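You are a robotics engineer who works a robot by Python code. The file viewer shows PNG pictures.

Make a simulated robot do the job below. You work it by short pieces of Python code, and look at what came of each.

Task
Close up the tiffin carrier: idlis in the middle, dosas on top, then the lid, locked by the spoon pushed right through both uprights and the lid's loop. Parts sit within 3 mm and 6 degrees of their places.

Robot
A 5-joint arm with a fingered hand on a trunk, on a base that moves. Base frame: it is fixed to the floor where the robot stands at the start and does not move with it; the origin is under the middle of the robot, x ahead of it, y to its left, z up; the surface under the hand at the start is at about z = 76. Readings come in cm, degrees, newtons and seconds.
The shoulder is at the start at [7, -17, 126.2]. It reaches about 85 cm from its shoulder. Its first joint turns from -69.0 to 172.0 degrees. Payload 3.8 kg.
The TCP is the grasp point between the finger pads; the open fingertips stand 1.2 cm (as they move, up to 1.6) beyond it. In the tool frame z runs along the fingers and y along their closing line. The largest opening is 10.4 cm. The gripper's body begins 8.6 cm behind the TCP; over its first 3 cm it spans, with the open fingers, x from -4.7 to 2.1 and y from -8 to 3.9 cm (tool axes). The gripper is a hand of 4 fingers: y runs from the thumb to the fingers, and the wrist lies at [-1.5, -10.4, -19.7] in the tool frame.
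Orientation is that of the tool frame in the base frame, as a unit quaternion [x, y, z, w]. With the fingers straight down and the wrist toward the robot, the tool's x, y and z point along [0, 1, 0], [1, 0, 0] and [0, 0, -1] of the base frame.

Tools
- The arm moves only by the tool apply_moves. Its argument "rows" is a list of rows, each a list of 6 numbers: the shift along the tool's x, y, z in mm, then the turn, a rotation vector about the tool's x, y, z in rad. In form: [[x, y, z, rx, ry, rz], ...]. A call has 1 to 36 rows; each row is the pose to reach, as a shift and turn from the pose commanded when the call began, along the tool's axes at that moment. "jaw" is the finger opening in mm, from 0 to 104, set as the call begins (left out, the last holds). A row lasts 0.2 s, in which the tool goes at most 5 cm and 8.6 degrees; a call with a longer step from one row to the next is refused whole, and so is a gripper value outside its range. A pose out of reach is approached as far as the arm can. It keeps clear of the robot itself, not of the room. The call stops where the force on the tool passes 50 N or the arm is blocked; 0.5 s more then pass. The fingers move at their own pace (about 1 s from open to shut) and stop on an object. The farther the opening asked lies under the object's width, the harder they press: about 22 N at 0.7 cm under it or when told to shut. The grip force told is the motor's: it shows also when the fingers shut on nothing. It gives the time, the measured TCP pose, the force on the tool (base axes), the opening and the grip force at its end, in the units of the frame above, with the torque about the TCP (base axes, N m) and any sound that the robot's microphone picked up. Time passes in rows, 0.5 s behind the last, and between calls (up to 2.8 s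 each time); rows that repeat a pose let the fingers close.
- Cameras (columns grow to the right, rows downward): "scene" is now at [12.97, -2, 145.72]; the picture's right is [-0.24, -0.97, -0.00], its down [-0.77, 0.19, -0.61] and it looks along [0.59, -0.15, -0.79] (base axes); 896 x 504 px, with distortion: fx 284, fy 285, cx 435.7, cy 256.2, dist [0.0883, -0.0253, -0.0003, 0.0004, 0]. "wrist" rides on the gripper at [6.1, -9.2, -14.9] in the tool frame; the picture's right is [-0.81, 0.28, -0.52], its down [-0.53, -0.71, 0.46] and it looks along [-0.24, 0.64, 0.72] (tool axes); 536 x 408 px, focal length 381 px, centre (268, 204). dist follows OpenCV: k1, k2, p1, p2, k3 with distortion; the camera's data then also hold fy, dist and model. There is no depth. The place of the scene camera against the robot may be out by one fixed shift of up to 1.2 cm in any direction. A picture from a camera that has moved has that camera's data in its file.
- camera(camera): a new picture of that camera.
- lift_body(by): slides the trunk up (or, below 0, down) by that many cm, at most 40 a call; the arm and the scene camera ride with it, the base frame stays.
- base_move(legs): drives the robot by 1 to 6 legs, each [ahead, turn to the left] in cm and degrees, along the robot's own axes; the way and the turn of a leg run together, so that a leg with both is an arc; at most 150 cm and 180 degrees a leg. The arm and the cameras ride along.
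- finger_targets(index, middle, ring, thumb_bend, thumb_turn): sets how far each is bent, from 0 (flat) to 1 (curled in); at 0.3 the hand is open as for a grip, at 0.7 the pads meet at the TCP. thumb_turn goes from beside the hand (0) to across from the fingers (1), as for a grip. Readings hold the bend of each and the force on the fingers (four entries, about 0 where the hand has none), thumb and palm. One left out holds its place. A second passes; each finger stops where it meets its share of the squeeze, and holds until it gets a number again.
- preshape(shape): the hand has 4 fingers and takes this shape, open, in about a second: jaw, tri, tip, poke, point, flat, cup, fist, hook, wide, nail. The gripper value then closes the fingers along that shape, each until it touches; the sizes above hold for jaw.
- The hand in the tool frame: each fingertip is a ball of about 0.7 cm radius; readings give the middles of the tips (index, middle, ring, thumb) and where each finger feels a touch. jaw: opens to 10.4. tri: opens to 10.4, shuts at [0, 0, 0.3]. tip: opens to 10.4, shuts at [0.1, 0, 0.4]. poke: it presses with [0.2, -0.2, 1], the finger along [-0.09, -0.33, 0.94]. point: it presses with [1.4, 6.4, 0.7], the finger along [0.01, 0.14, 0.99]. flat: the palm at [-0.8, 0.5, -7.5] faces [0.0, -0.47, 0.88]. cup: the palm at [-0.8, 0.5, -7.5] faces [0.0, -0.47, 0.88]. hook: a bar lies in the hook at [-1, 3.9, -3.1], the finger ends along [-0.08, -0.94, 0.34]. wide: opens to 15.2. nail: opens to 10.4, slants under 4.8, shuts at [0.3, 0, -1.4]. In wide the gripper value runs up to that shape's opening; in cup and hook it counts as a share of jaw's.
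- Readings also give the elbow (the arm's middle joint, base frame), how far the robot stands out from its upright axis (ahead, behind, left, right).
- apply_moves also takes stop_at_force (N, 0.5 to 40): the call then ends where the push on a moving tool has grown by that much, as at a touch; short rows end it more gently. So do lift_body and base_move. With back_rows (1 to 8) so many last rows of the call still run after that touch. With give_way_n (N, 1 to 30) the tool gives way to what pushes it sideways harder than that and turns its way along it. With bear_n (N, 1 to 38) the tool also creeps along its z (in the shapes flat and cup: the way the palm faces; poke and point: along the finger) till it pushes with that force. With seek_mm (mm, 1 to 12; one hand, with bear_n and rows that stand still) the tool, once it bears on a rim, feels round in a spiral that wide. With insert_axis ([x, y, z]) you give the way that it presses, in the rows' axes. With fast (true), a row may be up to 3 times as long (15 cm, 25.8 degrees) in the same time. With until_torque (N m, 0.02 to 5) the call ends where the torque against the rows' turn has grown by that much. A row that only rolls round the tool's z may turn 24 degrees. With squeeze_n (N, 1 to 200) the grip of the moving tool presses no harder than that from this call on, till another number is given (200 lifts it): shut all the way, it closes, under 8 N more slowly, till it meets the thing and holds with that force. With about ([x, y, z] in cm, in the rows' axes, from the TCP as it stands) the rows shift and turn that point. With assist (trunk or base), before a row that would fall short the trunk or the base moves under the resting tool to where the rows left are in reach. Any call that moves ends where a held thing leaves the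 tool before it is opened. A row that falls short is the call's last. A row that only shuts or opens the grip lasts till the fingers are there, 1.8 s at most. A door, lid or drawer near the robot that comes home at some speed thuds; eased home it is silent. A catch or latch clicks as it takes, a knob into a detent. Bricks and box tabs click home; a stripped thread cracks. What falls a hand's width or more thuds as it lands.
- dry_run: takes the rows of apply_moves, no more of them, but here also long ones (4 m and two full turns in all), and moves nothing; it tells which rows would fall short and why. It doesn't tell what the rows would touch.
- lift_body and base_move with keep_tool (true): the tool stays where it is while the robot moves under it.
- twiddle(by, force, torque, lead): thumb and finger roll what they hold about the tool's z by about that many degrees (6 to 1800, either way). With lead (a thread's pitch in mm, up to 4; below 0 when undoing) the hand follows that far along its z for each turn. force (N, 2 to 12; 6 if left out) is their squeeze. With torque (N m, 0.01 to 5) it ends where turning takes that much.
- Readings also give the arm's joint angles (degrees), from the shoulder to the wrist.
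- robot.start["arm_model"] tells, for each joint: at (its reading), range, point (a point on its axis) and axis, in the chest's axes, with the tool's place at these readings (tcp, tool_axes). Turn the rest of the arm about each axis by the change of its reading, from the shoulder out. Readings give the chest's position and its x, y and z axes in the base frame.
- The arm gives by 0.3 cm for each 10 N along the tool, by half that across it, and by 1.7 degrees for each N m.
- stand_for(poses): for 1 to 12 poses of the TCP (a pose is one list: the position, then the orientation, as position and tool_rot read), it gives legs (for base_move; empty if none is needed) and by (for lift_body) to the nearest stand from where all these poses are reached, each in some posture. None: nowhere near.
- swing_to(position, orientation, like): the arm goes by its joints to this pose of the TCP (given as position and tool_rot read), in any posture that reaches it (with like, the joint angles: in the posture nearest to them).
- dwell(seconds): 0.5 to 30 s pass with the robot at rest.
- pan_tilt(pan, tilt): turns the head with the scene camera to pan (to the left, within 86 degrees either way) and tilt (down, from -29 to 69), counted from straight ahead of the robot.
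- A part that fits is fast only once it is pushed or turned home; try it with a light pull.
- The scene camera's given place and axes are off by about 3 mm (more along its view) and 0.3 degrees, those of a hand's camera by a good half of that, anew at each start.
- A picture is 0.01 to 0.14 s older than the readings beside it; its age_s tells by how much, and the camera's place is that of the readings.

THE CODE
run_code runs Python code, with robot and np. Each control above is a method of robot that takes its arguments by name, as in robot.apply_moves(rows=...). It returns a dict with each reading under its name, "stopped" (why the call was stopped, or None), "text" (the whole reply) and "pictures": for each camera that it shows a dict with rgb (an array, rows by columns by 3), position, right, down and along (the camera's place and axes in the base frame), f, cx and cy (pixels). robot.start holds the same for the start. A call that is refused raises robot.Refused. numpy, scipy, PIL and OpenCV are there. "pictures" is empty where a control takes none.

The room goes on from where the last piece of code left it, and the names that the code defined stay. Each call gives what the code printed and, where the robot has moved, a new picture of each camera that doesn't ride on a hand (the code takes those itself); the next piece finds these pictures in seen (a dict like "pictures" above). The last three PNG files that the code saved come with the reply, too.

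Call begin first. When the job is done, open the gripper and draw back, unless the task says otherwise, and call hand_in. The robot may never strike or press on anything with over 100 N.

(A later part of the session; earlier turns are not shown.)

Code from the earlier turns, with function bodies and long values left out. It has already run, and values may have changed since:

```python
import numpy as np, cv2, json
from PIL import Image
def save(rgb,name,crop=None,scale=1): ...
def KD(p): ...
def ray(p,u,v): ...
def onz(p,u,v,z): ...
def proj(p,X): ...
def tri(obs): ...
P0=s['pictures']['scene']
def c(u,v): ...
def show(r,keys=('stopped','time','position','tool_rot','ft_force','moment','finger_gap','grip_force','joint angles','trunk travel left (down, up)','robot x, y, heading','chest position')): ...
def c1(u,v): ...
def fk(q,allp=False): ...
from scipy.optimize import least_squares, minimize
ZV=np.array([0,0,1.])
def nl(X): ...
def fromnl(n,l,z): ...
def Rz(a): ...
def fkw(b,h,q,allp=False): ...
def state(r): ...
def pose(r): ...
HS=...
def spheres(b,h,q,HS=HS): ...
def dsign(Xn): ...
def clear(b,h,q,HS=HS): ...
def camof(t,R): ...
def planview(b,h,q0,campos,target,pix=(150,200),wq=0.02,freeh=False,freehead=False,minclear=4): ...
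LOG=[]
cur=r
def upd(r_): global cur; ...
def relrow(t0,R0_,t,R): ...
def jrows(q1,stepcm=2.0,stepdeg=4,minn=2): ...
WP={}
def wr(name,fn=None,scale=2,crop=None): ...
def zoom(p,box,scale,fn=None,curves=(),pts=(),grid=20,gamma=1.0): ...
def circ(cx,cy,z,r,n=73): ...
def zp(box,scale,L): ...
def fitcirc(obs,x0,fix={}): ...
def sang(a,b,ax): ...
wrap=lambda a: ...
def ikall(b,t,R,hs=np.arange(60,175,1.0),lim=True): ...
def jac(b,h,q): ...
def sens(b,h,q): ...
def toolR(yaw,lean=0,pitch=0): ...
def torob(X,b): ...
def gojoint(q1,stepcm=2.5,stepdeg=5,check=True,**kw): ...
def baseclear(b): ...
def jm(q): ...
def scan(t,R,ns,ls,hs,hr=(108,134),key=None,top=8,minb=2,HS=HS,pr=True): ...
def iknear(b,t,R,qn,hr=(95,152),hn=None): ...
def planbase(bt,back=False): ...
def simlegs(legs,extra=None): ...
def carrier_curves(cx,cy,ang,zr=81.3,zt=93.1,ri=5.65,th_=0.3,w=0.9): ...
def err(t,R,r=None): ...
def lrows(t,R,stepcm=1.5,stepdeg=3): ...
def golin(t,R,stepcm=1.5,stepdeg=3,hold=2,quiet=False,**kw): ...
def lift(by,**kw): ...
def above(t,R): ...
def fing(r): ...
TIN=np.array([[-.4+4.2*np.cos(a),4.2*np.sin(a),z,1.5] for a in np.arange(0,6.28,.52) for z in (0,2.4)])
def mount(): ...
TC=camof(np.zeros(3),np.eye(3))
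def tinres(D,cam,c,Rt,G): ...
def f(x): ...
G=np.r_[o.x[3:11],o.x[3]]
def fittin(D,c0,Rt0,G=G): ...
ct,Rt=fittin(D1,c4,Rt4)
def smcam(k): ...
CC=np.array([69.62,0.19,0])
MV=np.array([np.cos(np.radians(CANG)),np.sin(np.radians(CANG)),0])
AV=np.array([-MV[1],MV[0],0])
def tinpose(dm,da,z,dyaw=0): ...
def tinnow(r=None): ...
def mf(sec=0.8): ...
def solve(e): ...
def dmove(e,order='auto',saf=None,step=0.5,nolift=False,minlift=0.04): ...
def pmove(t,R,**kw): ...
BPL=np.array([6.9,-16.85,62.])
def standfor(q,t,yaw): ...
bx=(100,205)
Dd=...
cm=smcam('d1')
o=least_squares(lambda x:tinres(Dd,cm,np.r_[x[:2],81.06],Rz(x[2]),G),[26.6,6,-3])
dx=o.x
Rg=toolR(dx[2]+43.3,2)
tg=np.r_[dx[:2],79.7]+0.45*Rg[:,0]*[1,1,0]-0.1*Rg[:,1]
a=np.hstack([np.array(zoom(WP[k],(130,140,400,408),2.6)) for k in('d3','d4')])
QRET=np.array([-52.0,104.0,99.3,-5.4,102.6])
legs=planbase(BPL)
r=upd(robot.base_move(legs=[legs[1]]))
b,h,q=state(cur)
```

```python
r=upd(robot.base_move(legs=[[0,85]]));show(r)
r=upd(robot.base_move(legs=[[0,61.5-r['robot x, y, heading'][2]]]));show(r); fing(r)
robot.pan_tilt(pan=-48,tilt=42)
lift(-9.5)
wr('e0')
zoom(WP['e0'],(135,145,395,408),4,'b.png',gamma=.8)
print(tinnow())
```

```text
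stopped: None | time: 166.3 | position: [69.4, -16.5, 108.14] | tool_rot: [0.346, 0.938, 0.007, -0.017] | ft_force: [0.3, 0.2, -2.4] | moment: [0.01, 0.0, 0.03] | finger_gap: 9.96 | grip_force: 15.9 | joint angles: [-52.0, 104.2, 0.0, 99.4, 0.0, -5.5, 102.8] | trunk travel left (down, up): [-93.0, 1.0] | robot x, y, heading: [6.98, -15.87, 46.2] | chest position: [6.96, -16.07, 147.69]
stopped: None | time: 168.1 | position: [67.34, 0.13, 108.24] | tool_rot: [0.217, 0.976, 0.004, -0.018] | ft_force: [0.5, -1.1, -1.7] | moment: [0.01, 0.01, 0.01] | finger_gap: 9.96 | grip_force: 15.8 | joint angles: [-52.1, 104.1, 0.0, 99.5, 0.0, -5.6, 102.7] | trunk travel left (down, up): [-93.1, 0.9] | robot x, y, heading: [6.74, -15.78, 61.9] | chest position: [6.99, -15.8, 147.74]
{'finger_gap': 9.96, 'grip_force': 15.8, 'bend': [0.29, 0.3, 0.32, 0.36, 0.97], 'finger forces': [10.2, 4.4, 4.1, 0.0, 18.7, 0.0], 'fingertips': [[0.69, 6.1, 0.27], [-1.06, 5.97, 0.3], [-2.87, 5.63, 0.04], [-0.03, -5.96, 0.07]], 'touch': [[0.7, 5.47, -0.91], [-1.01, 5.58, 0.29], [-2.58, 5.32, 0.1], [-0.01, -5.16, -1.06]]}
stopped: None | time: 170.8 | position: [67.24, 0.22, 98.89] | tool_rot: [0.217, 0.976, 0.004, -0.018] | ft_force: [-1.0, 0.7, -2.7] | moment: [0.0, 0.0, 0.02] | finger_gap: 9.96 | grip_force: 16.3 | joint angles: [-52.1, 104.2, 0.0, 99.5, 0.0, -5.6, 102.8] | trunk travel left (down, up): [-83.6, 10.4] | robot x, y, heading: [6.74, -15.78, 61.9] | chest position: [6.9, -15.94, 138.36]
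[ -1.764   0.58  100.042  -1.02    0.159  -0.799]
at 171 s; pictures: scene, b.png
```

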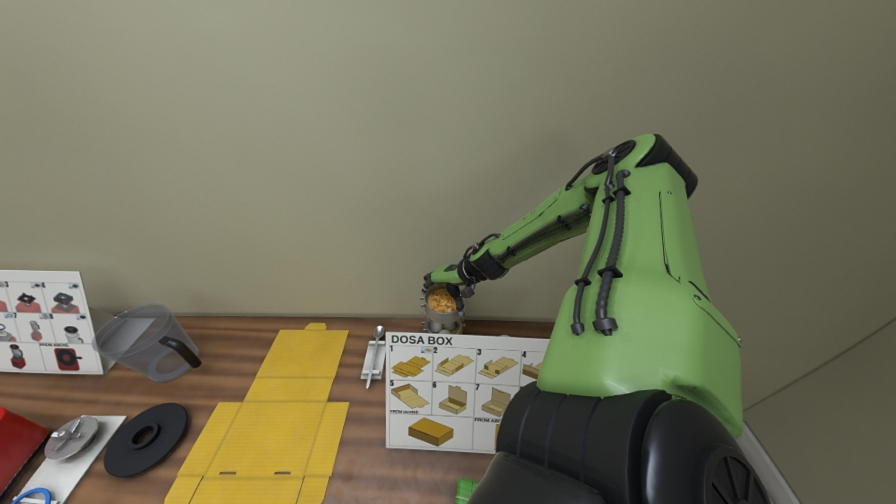

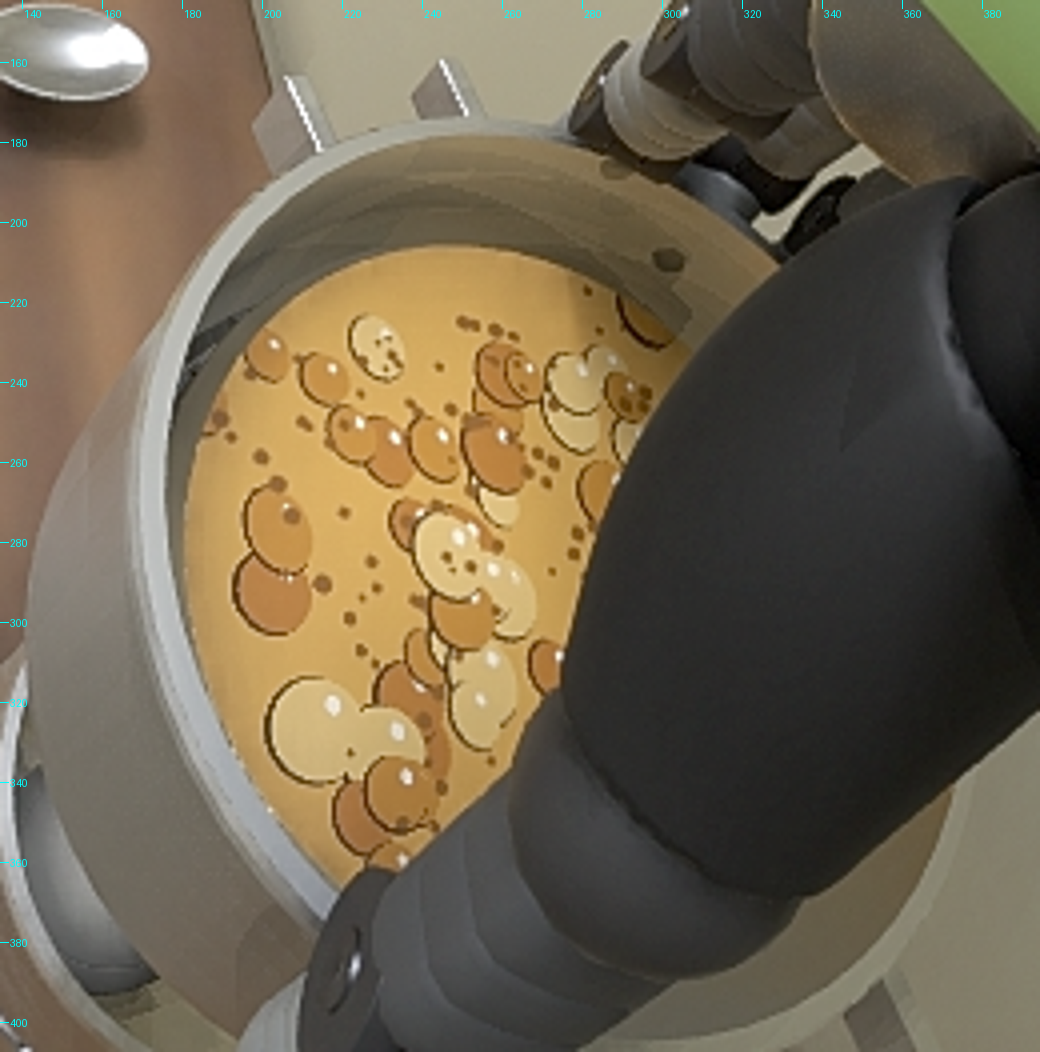

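```python
bx=(135,145)
D2=dict(out=zp(bx,4,[(460,118),(370,132),(280,173),(208,240),(155,345),(135,490),(162,660),(243,825),(312,915),(966,830),(918,930),(790,1030),(540,123)]),
 inn=zp(bx,4,[(310,181),(230,260),(180,365),(166,500),(200,675),(280,830),(337,890),(950,795),(910,890),(800,992),(660,1040)]),
 bot=zp(bx,4,[(25,620),(43,780),(110,915),(215,1025),(46,490)]),
 tips=zp(bx,4,[(284,77),(305,76),(441,60),(460,59)]),tipb=zp(bx,4,[(251,127),(411,99)]),
 rpr=zp(bx,4,[(897,965),(940,1050)]))
ct,Rt=fittin(D2,ct,Rt);print(ct,tinnow())
pmove(*tinpose(-2.2,0,98.6)); print(tinnow())
lift(96.0-tinnow()[2],stop_at_force=2.5); print(tinnow(),mf())
if cur['stopped'] is None and LOG[-2]['stopped'] is None:
    pmove(*tinpose(-1.1,0,95.9),order='lift',saf=3); print(tinnow(),mf())
    pmove(*tinpose(0.0,0,95.8),order='lift',saf=3); print(tinnow(),mf()); fing(cur)
wr('e1','a.png')
```

```text
rms 0.03267974107123562 d [-0.053  0.018  0.089] [0.314 0.307 0.692]
[-0.549  0.109 -1.082] [-1.717  0.557 99.951 -0.331  0.474 -0.482]
[-2.235 -0.232 98.473 -0.235 -0.231  0.151]
stopped: None | time: 174.8 | position: [67.08, -0.67, 94.99] | tool_rot: [0.216, 0.976, 0.012, -0.016] | ft_force: [0.8, 0.7, -2.1] | moment: [0.04, 0.03, -0.03] | finger_gap: 9.85 | grip_force: 15.7 | joint angles: [-51.5, 101.5, 0.0, 99.8, 0.0, -6.0, 100.1] | trunk travel left (down, up): [-80.3, 13.7] | robot x, y, heading: [6.74, -15.78, 61.9] | chest position: [6.95, -15.99, 135.0]
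[-2.209 -0.221 96.053 -0.235 -0.231  0.151] [ 0.09 -0.14 -2.21]
[-1.155  0.029 95.741  0.239 -0.05   0.283] [ 0.05 -0.01 -1.99]
[ 0.011  0.018 95.865  0.136  0.054 -0.48 ] [-0.05 -0.04 -2.13]
{'finger_gap': 9.84, 'grip_force': 15.8, 'bend': [0.29, 0.3, 0.32, 0.36, 0.97], 'finger forces': [10.6, 5.1, 4.0, 0.0, 19.2, 0.0], 'fingertips': [[0.53, 6.05, 0.16], [-1.16, 5.97, 0.48], [-2.87, 5.63, 0.04], [-0.03, -5.96, 0.07]], 'touch': [[0.58, 5.4, -0.92], [-0.94, 5.6, 0.31], [-2.53, 5.24, 0.14], [-0.04, -5.29, -1.14]]}
at 182 s; pictures: scene, a.png
```

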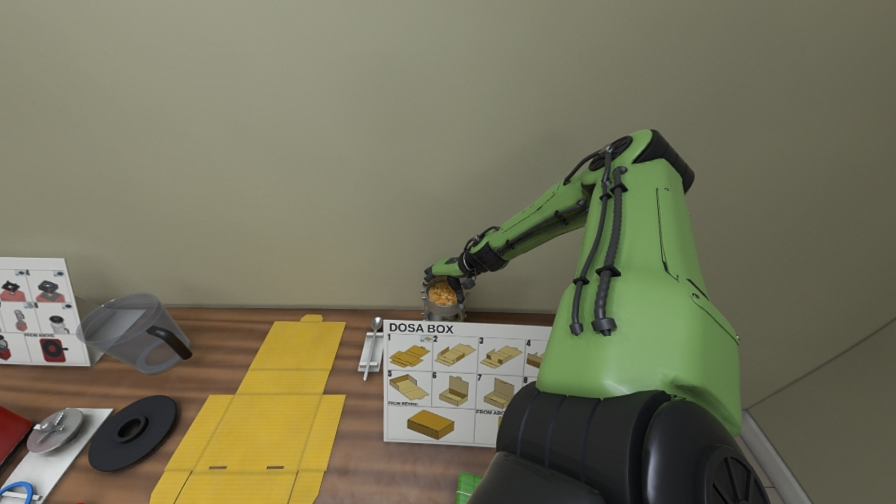

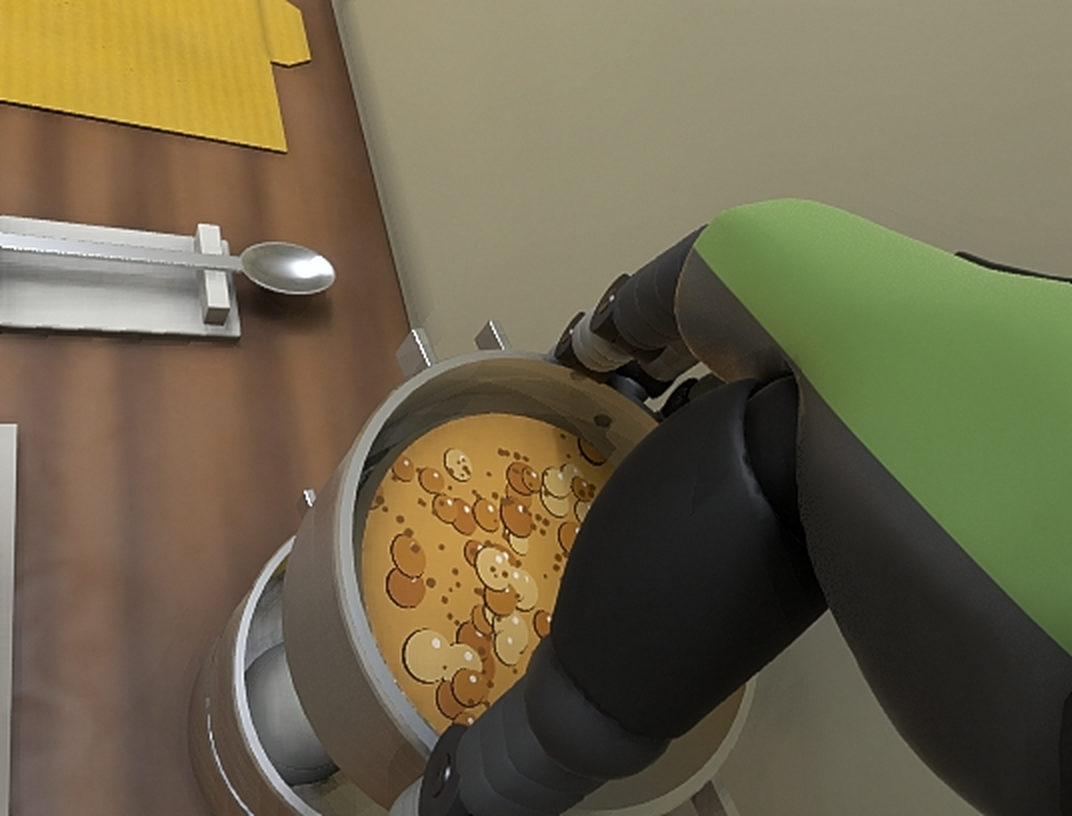

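```python
r=lift(-3.7,stop_at_force=2.5); print(tinnow(),mf())
wr('e2','a.png')
if r['stopped'] is None:
    r=lift(-1.4,stop_at_force=3); print(tinnow(),mf())
    if r['stopped'] is None:
        r=lift(-1.2,stop_at_force=3); print(tinnow(),mf())
wr('e3','b.png'); fing(cur)
```

```text
stopped: None | time: 184.7 | position: [69.11, 0.32, 91.13] | tool_rot: [0.213, 0.977, 0.006, -0.015] | ft_force: [1.1, -0.2, -2.6] | moment: [0.01, -0.02, 0.01] | finger_gap: 9.84 | grip_force: 16.5 | joint angles: [-51.8, 105.3, 0.0, 96.1, 0.0, -2.2, 103.4] | trunk travel left (down, up): [-75.1, 18.9] | robot x, y, heading: [6.74, -15.78, 61.9] | chest position: [6.98, -15.97, 130.07]
[ 0.052 -0.041 92.195  0.136  0.054 -0.48 ] [ 0.54  0.32 -1.88]
stopped: None | time: 186.9 | position: [68.98, 0.37, 89.73] | tool_rot: [0.213, 0.977, 0.006, -0.015] | ft_force: [0.4, -0.2, -2.5] | moment: [0.04, 0.03, -0.02] | finger_gap: 9.84 | grip_force: 16.2 | joint angles: [-51.7, 105.3, 0.0, 96.2, 0.0, -2.2, 103.4] | trunk travel left (down, up): [-73.7, 20.3] | robot x, y, heading: [6.74, -15.78, 61.9] | chest position: [6.94, -16.01, 128.52]
[-0.051  0.054 90.795  0.136  0.054 -0.48 ] [ 0.49  0.12 -1.89]
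stopped: the force on the tool changed by as much as was asked; the commanded pose is now the measured one | time: 189.0 | position: [69.01, 0.37, 89.04] | tool_rot: [0.213, 0.977, 0.008, -0.016] | ft_force: [1.5, 0.4, -2.2] | moment: [0.05, 0.02, 0.02] | finger_gap: 9.95 | grip_force: 16.1 | joint angles: [-51.6, 105.1, 0.0, 96.1, 0.0, -2.1, 103.2] | trunk travel left (down, up): [-73.1, 20.9] | robot x, y, heading: [6.74, -15.78, 61.9] | chest position: [7.14, -15.96, 127.85]
[-0.023  0.038 90.104  0.133  0.02  -0.226] [ 0.08 -0.47 -1.66]
{'finger_gap': 9.95, 'grip_force': 16.0, 'bend': [0.29, 0.3, 0.32, 0.36, 0.97], 'finger forces': [10.9, 4.6, 4.0, 0.1, 18.7, 0.0], 'fingertips': [[0.53, 6.05, 0.16], [-1.19, 6.01, 0.35], [-2.87, 5.63, 0.04], [-0.03, -5.96, 0.07]], 'touch': [[0.53, 5.44, -0.94], [-1.15, 5.53, 0.31], [-2.71, 5.33, 0.07], [0.02, -5.35, -1.14]]}
at 190 s; pictures: scene, a.png, b.png
```

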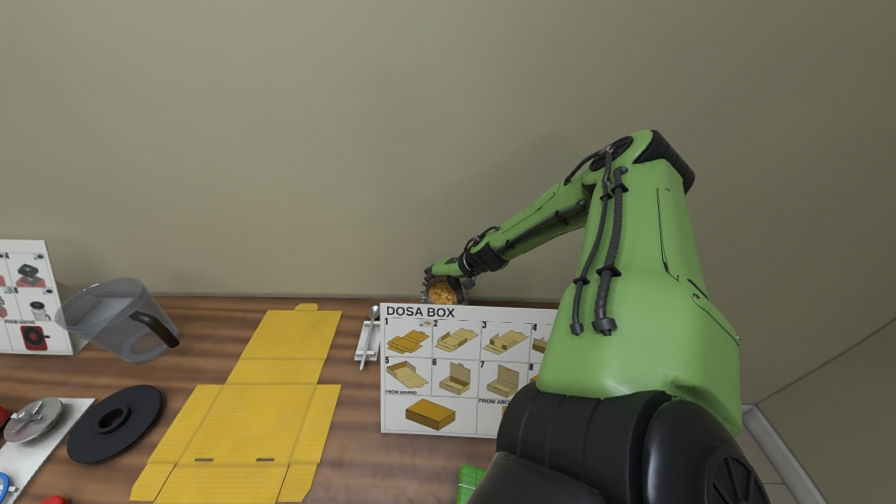

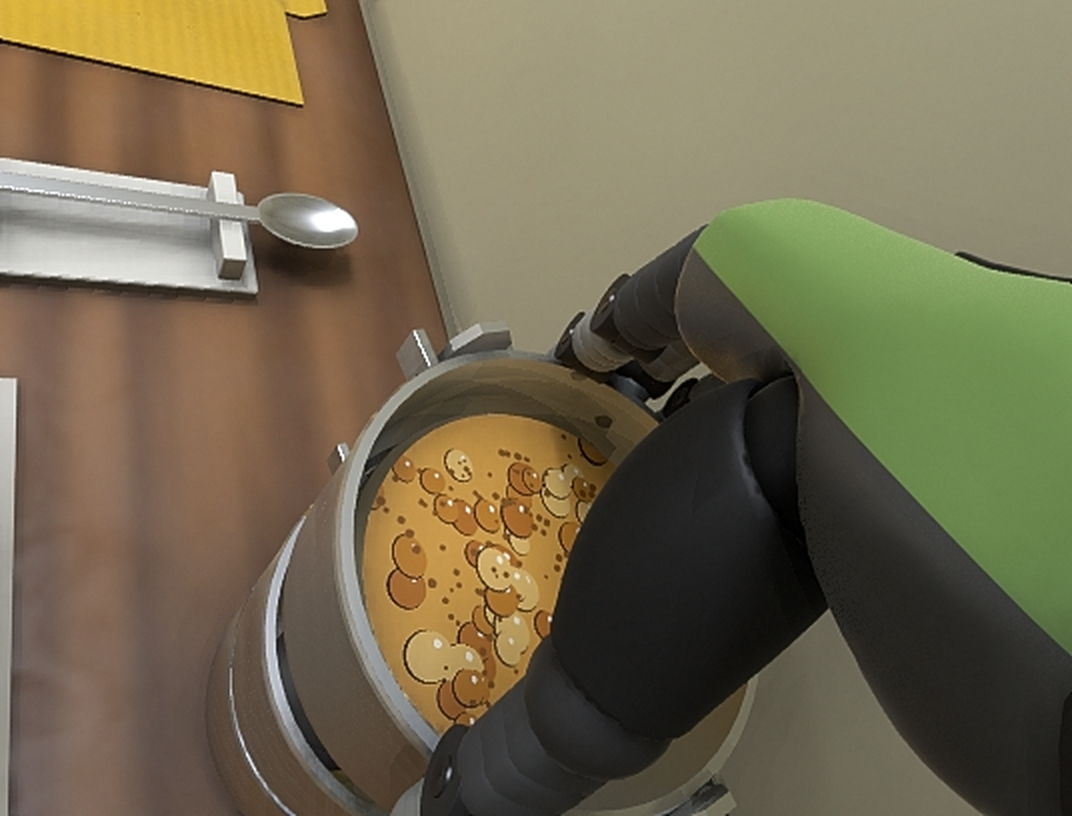

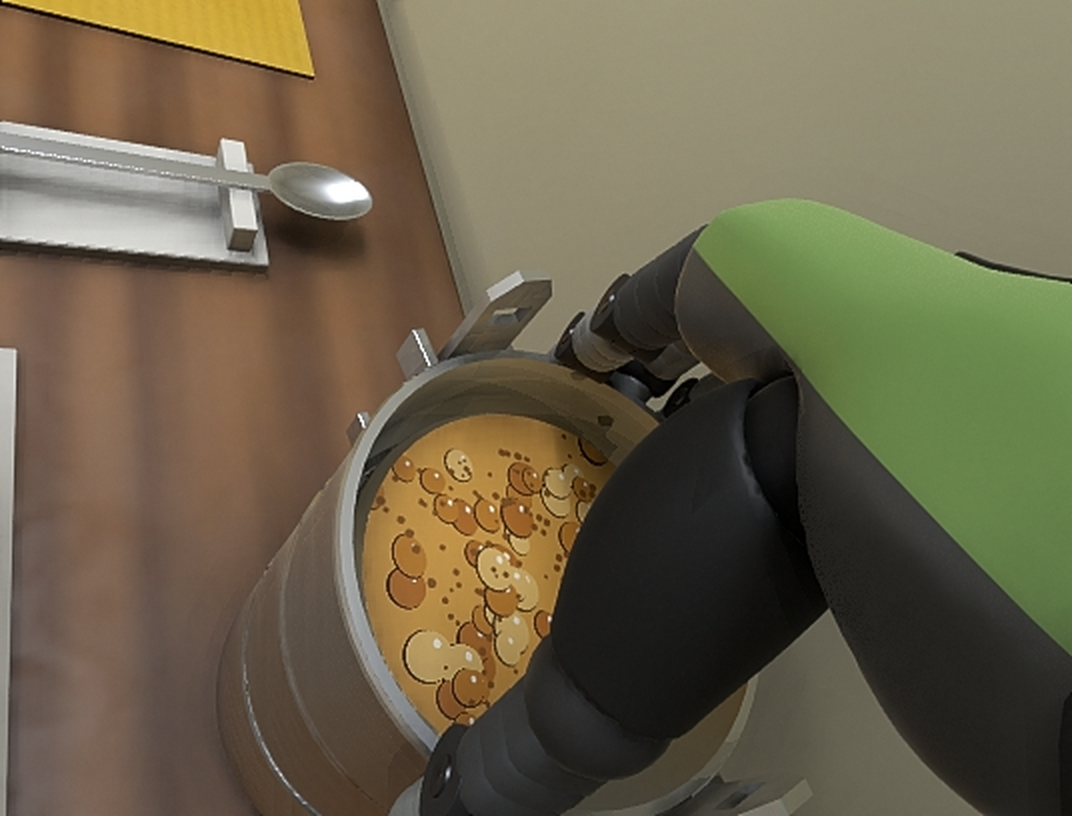

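```python
lift(-0.2); print(tinnow(),mf())
r=upd(robot.apply_moves(rows=[[0]*6]*6,jaw=122)); fing(r)
wr('e4')
lift(3,stop_at_force=3); wr('e5')
lift(5); wr('e6')
lift(10); wr('e7','c.png')
zoom(WP['e4'],(190,120,300,200),9,'a.png',gamma=.8)
zoom(WP['q7'],(260,40,350,120),10,'b.png',gamma=.8)
```

```text
stopped: None | time: 190.3 | position: [68.99, 0.34, 89.02] | tool_rot: [0.212, 0.977, 0.008, -0.015] | ft_force: [-0.1, -0.2, -0.5] | moment: [0.09, -0.01, 0.0] | finger_gap: 9.96 | grip_force: 16.2 | joint angles: [-51.6, 105.2, 0.0, 96.0, 0.0, -2.0, 103.3] | trunk travel left (down, up): [-72.9, 21.1] | robot x, y, heading: [6.74, -15.78, 61.9] | chest position: [6.98, -16.12, 127.73]
[-0.054  0.019 90.085  0.244 -0.076 -0.289] [-0.12 -0.49  1.32]
{'finger_gap': 12.26, 'grip_force': 0.1, 'bend': [0.25, 0.25, 0.24, 0.01, 0.99], 'finger forces': [0.0, 0.1, 0.1, 0.1, 0.1, 0.0], 'fingertips': [[0.61, 6.8, -0.29], [-1.07, 6.8, -0.05], [-2.76, 6.73, -0.51], [0.01, -6.94, -0.29]]}
stopped: None | time: 196.1 | position: [69.0, 0.3, 91.85] | tool_rot: [0.212, 0.977, 0.006, -0.015] | ft_force: [0.5, -0.6, 0.1] | moment: [0.02, -0.01, 0.0] | finger_gap: 12.26 | grip_force: 0.1 | joint angles: [-51.7, 105.4, 0.0, 96.1, 0.0, -2.1, 103.5] | trunk travel left (down, up): [-75.9, 18.1] | robot x, y, heading: [6.74, -15.78, 61.9] | chest position: [7.0, -16.04, 130.64]
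stopped: None | time: 197.3 | position: [68.93, 0.45, 96.9] | tool_rot: [0.212, 0.977, 0.006, -0.015] | ft_force: [-0.1, 0.0, -0.3] | moment: [0.01, -0.02, -0.02] | finger_gap: 12.26 | grip_force: 0.0 | joint angles: [-51.7, 105.4, 0.0, 96.0, 0.0, -2.0, 103.4] | trunk travel left (down, up): [-80.9, 13.1] | robot x, y, heading: [6.74, -15.78, 61.9] | chest position: [7.04, -16.0, 135.66]
stopped: None | time: 199.1 | position: [68.99, 0.43, 106.85] | tool_rot: [0.213, 0.977, 0.006, -0.015] | ft_force: [0.2, 0.6, 0.3] | moment: [0.0, 0.02, 0.06] | finger_gap: 12.26 | grip_force: 0.1 | joint angles: [-51.8, 105.3, 0.0, 96.1, 0.0, -2.1, 103.4] | trunk travel left (down, up): [-90.9, 3.1] | robot x, y, heading: [6.74, -15.78, 61.9] | chest position: [6.96, -16.03, 145.71]
at 199 s; pictures: scene, c.png, a.png, b.png
```

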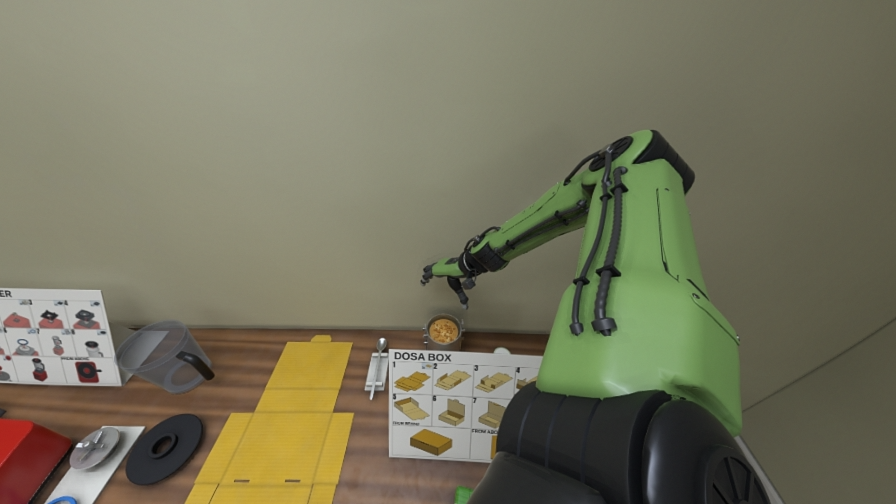

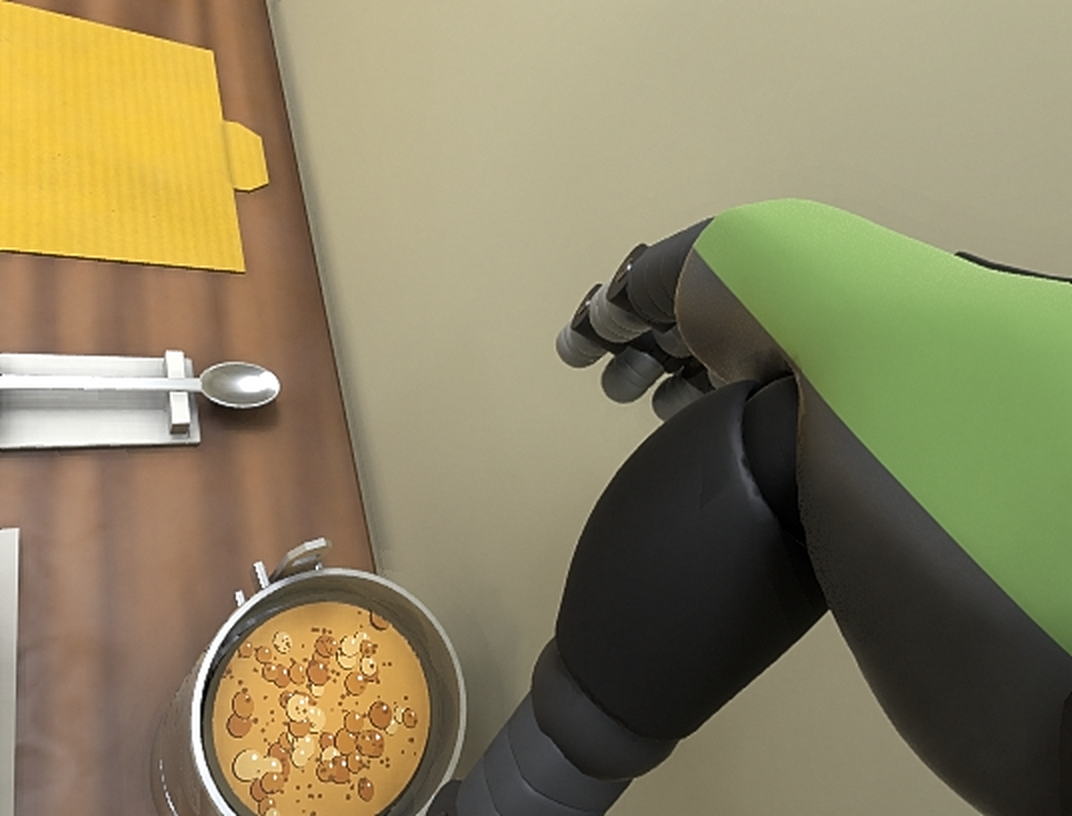

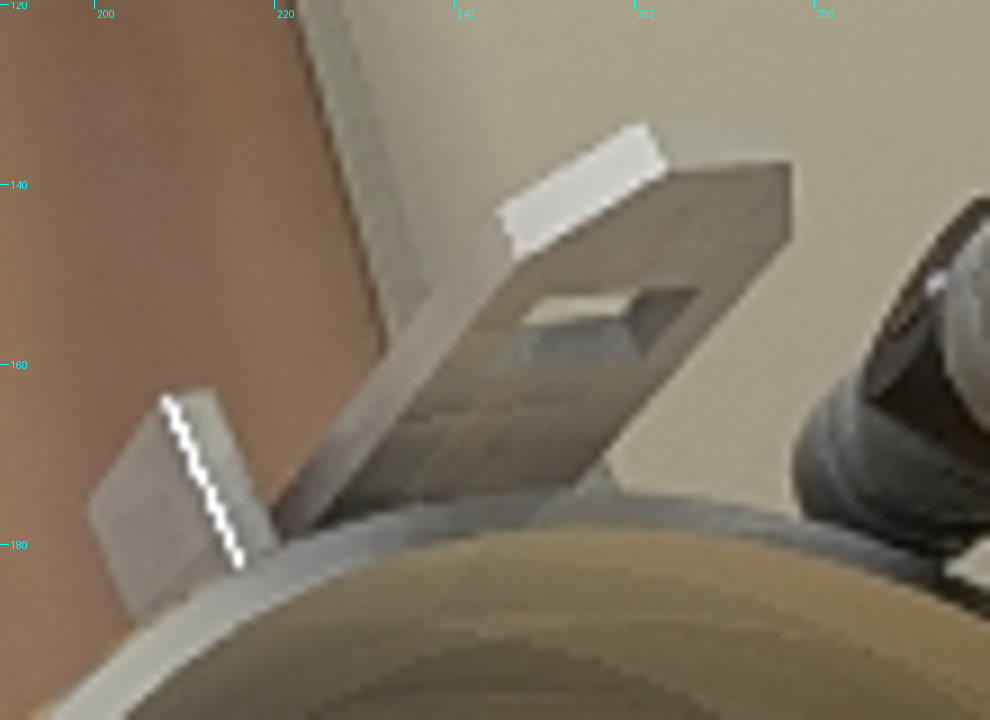

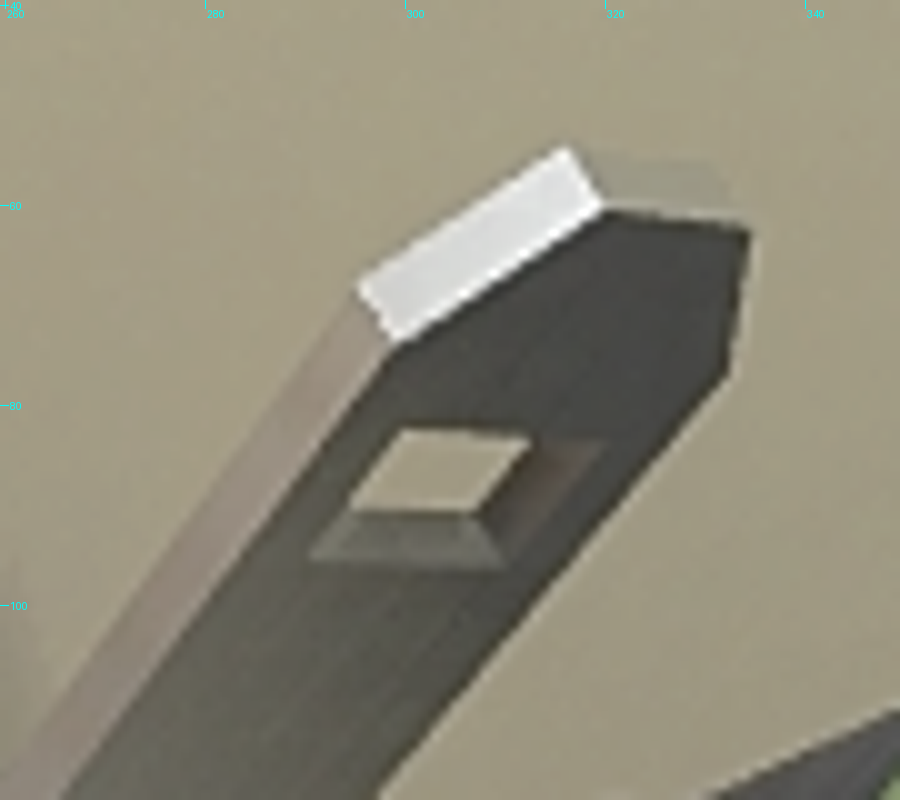

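```python
def ma(X): X=np.array(X,float)-CC; return np.stack([X@MV,X@AV,X[...,2]],-1)
def fromma(m,a,z): return CC+m*MV+a*AV+z*ZV
def ona(p,u,v,a):
    o,d=ray(p,u,v); return ma(o+d*(a-(o-CC)@AV)/(d@AV))
A=dict(zip(['sTL','sTR','sBR','sBL','shL','topL','topR','shR','topLo'],zp((260,40),10,[(400,428),(612,441),(510,570),(305,560),(397,346),(606,208),(752,229),(729,376),(567,145)])))
B=dict(zip(['sTL','sTR','sBR','sBL','shL','topL','topR','shR','topLo'],zp((190,120),9,[(542,297),(702,288),(641,361),(485,375),(521,258),(668,170),(793,162),(793,238),(645,120)])))
for k in A:
    X,e=tri([(smcam('q7'),*A[k]),(smcam('e4'),*B[k])]); print(k,ma(X),np.round(e,2),ona(smcam('q7'),*A[k],5.72),ona(smcam('e4'),*B[k],5.72))
zoom(WP['v4'],(105,205,200,305),10,'a.png')
zoom(P0,(500,315,560,370),16,'b.png')
```

```text
sTL [-0.356  5.653 91.748] [0.02 0.02] [-0.302  5.72  91.697] [-0.223  5.72  91.615]
sTR [ 0.543  5.497 91.92 ] [0. 0.] [ 0.868  5.72  91.707] [ 0.897  5.72  91.555]
sBR [ 0.642  5.554 91.137] [0. 0.] [ 0.884  5.72  90.963] [ 0.905  5.72  90.851]
sBL [-0.322  5.656 91.024] [0.02 0.02] [-0.278  5.72  90.974] [-0.188  5.72  90.884]
shL [-0.754  5.603 92.196] [0.01 0.01] [-0.618  5.72  92.095] [-0.578  5.72  92.003]
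topL [-0.304  5.561 92.944] [0.01 0.01] [-0.111  5.72  92.821] [-0.052  5.72  92.696]
topR [ 0.545  5.591 92.904] [0.02 0.02] [ 0.699  5.72  92.808] [ 0.78   5.72  92.693]
shR [ 1.001  5.566 92.228] [0.01 0.01] [ 1.22   5.72  92.092] [ 1.267  5.72  91.975]
topLo [-0.288  5.873 92.935] [0.02 0.02] [-0.519  5.72  93.066] [-0.468  5.72  93.132]
at 199 s; pictures: a.png, b.png
```

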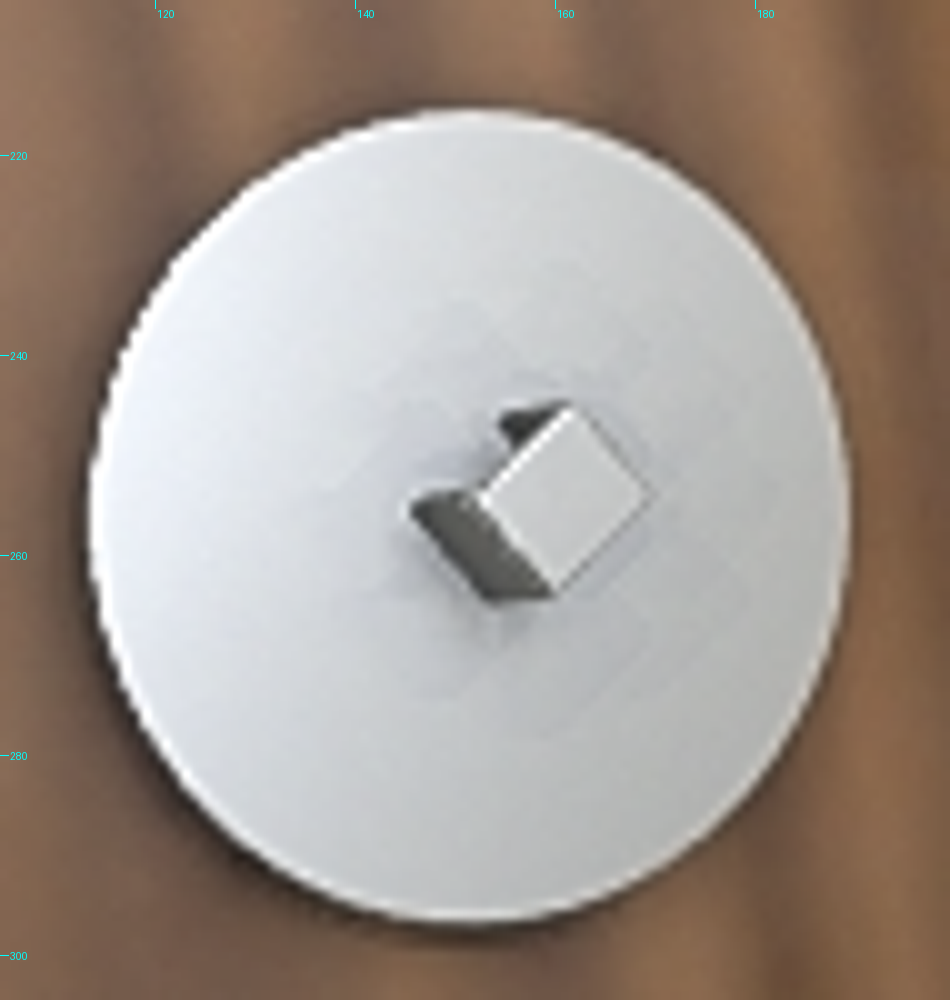

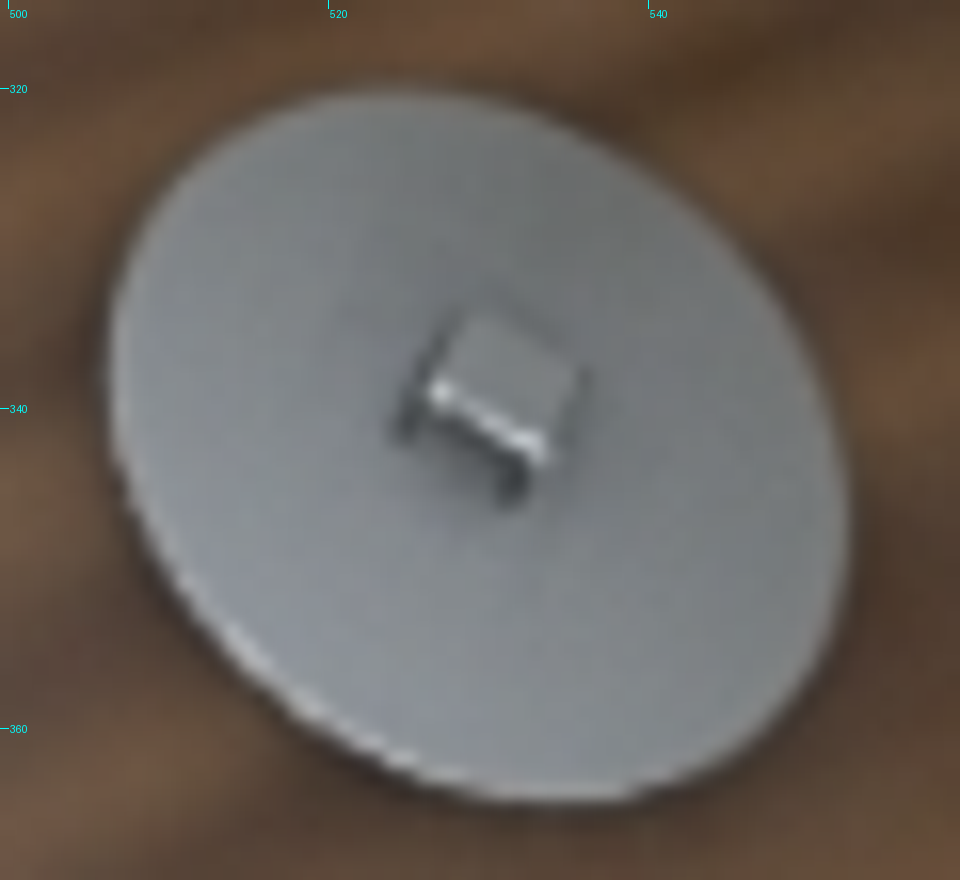

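```python
Ll=zp((105,205),10,[(470,110),(290,158),(170,270),(90,500),(150,740),(290,875),(470,922),(660,870),(790,735),(851,500),(800,300),(660,160)])
Ll0=zp((500,315),16,[(400,90),(220,145),(110,370),(180,590),(350,750),(580,802),(770,725),(850,530),(770,290),(600,145)])
x,e=fitcirc([(smcam('v4'),Ll)],[33,-30,77,5.5],{3:5.56});print(x,e); print(fitcirc([(smcam('v4'),Ll),(P0,Ll0)],[33,-30,77,5.5]))
LID=fitcirc([(smcam('v4'),Ll)],[33,-30,77,5.5],{2:76.9})[0];print(LID)
T4=zp((105,205),10,[(476,496),(570,402),(651,495),(556,592)]); Q=np.array([onz(smcam('v4'),u,v,78.6) for u,v in T4]);print(Q,Q.mean(0))
dd=(Q[3]-Q[0]+Q[2]-Q[1])/2;print('tunnel',np.degrees(np.arctan2(dd[1],dd[0])),np.linalg.norm(dd));dd2=(Q[1]-Q[0]+Q[2]-Q[3])/2;print('across',np.degrees(np.arctan2(dd2[1],dd2[0])),np.linalg.norm(dd2))
HSs=HS.copy(); HSs[:6,1]=[2,2,4,4,3.5,3.5]; HSs[6:9,1]=[-2,-3.2,-4.2]
for lean in (0,8):
    print('place lean',lean); _=scan(CC+[0,0,91.4],toolR(21.8,lean),(-4,0,4,8),np.arange(-30,30,5),np.arange(20,100,10),hr=(110,138),HS=HSs,top=6)
```

```text
[ 33.349 -30.621  76.478   5.56 ] 0.025153498333694502
(array([ 33.335, -30.67 ,  76.699,   5.522]), np.float64(0.08263237238253456))
[ 33.14  -30.652  76.9     5.512]
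[[ 31.983 -30.623  78.6  ]
 [ 33.334 -29.386  78.6  ]
 [ 34.506 -30.639  78.6  ]
 [ 33.099 -31.9    78.6  ]] [ 33.23  -30.637  78.6  ]
tunnel -47.88688831288606 1.7052757933043672
across 42.18028619436851 1.8609719802536555
place lean 0
29
    sign=3.4 wall=3.0 bc=4.9 n=0 l=5 hd=60 h=137.7 q=[-59.  89.  81. -13. 121.] sh=[-0.6 -0.4  1.   0.  -0.   0. ] sj=2.0 jm=7.0
    sign=3.4 wall=2.9 bc=3.5 n=-4 l=10 hd=60 h=135.5 q=[-59.  89.  67.   1. 121.] sh=[-0.8 -0.2  1.  -0.  -0.1 -0. ] sj=2.0 jm=7.0
    sign=3.4 wall=3.0 bc=2.7 n=4 l=5 hd=50 h=134.9 q=[-60. 101.  95. -21. 125.] sh=[-0.3 -0.3  1.  -0.1  0.2 -0. ] sj=2.2 jm=6.0
    sign=3.4 wall=3.0 bc=2.7 n=4 l=5 hd=30 h=125.3 q=[-59. 140.  99. -16. 146.] sh=[-0.4 -0.1  1.  -0.8  0.2 -0.5] sj=2.2 jm=7.0
    sign=3.4 wall=3.0 bc=3.5 n=-4 l=10 hd=50 h=131.0 q=[-61. 106.  74.  -1. 130.] sh=[-0.7 -0.1  1.  -0.2  0.  -0.1] sj=2.2 jm=5.0
    sign=3.4 wall=3.0 bc=4.8 n=8 l=0 hd=50 h=134.5 q=[-61. 106. 107. -34. 130.] sh=[-0.1 -0.3  1.  -0.2  0.3 -0.1] sj=3.1 jm=5.0
place lean 8
63
    sign=4.2 wall=2.9 bc=2.7 n=4 l=5 hd=50 h=134.6 q=[-54.  94.  91. -12. 122.] sh=[-0.5 -0.5  1.  -0.   0.  -0. ] sj=1.8 jm=12.0
    sign=4.2 wall=2.9 bc=4.9 n=0 l=5 hd=60 h=137.8 q=[-53.  83.  76.  -3. 118.] sh=[-0.8 -0.4  1.   0.1 -0.2 -0. ] sj=1.8 jm=13.0
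    sign=4.2 wall=2.9 bc=3.5 n=-4 l=10 hd=60 h=134.7 q=[-54.  85.  62.  11. 121.] sh=[-1.  -0.2  1.  -0.  -0.3 -0.1] sj=1.9 jm=12.0
    sign=4.2 wall=2.9 bc=9.1 n=0 l=0 hd=60 h=136.3 q=[-55.  89.  83. -10. 125.] sh=[-0.6 -0.5  1.   0.  -0.1 -0. ] sj=1.9 jm=11.0
    sign=4.2 wall=2.9 bc=4.8 n=8 l=0 hd=50 h=134.4 q=[-55.  96. 104. -24. 123.] sh=[-0.3 -0.6  1.  -0.   0.1  0. ] sj=2.5 jm=11.0
    sign=4.2 wall=2.9 bc=5.5 n=8 l=0 hd=40 h=128.5 q=[-55. 118. 109. -24. 137.] sh=[-0.2 -0.4  1.  -0.3  0.2 -0.1] sj=2.4 jm=11.0
at 199 s; pictures: none, as the robot has not moved
```

```python
lift(2)
r=upd(robot.base_move(legs=[[0,-22]]));show(r)
ims=[]
for sh,j in [('jaw',9),('tri',18),('tip',18),('nail',18)]:
    r=upd(robot.preshape(shape=sh))
    r=upd(robot.apply_moves(rows=[[0]*6]*7,jaw=45,squeeze_n=200)); print(sh,45,r['fingertips'])
    r=upd(robot.apply_moves(rows=[[0]*6]*7,jaw=j)); print(sh,j,r['finger_gap'],r['fingertips'],r['bend'])
    p=wr('sh_'+sh); pt=dict(TC); pt['rgb']=p['rgb']
    ims.append(np.array(zoom(pt,(0,0,536,408),1.4,curves=[np.array([[x,0,.3] for x in np.linspace(-15,15,31)])],pts=[np.array([x,0,.3]) for x in(-14,-12,-10,-5,0,5,10,12)],grid=0)))
Image.fromarray(np.vstack([np.hstack(ims[:2]),np.hstack(ims[2:])])).save('a.png')
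```

```text
stopped: None | time: 200.0 | position: [69.03, 0.19, 108.83] | tool_rot: [0.213, 0.977, 0.006, -0.015] | ft_force: [-0.3, 0.5, 0.0] | moment: [-0.01, -0.01, -0.01] | finger_gap: 12.26 | grip_force: 0.1 | joint angles: [-51.7, 105.3, 0.0, 96.0, 0.0, -2.0, 103.3] | trunk travel left (down, up): [-92.9, 1.1] | robot x, y, heading: [6.74, -15.78, 61.9] | chest position: [6.98, -15.95, 147.66]
stopped: None | time: 201.8 | position: [70.58, -24.13, 108.84] | tool_rot: [0.396, 0.918, 0.008, -0.014] | ft_force: [0.1, 0.5, -0.4] | moment: [-0.02, 0.0, 0.0] | finger_gap: 12.26 | grip_force: 0.0 | joint angles: [-51.7, 105.3, 0.0, 96.0, 0.0, -2.0, 103.4] | trunk travel left (down, up): [-92.9, 1.1] | robot x, y, heading: [6.9, -15.82, 39.6] | chest position: [6.98, -15.77, 147.56]
jaw 45 [[0.67, 3.01, 0.39], [-1.14, 3.06, 0.35], [-2.65, 3.01, -0.02], [-0.01, -3.01, 0.27]]
jaw 9 0.98 [[0.6, 1.1, 0.38], [-1.08, 1.23, 0.38], [-2.7, 1.22, 0.01], [0.0, -1.24, 0.28]] [0.67, 0.67, 0.66, 0.67, 1.0]
tri 45 [[0.95, 2.93, 0.36], [-0.89, 3.01, 0.4], [-2.48, -0.64, -5.39], [0.01, -3.07, 0.31]]
tri 18 1.73 [[0.88, 1.55, 0.43], [-0.87, 1.59, 0.41], [-2.48, -0.64, -5.39], [-0.01, -1.75, 0.22]] [0.63, 0.63, 0.95, 0.63, 1.0]
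tip 45 [[-0.03, 3.01, 0.39], [-0.91, -0.41, -4.7], [-2.48, -0.64, -5.39], [-0.06, -3.04, 0.28]]
tip 18 1.77 [[0.09, 1.58, 0.29], [-0.88, -0.25, -4.7], [-2.48, -0.7, -5.64], [0.01, -1.72, 0.3]] [0.63, 0.93, 0.95, 0.63, 1.0]
nail 45 [[0.1, 3.02, -1.37], [-1.01, -0.35, -4.65], [-2.52, -0.67, -5.48], [0.15, -2.92, -1.49]]
nail 18 1.84 [[0.29, 1.7, -1.37], [-1.01, -0.35, -4.65], [-2.52, -0.67, -5.48], [0.36, -1.71, -1.55]] [0.72, 0.93, 0.95, 0.5, 1.0]
at 226 s; pictures: scene, a.png
```

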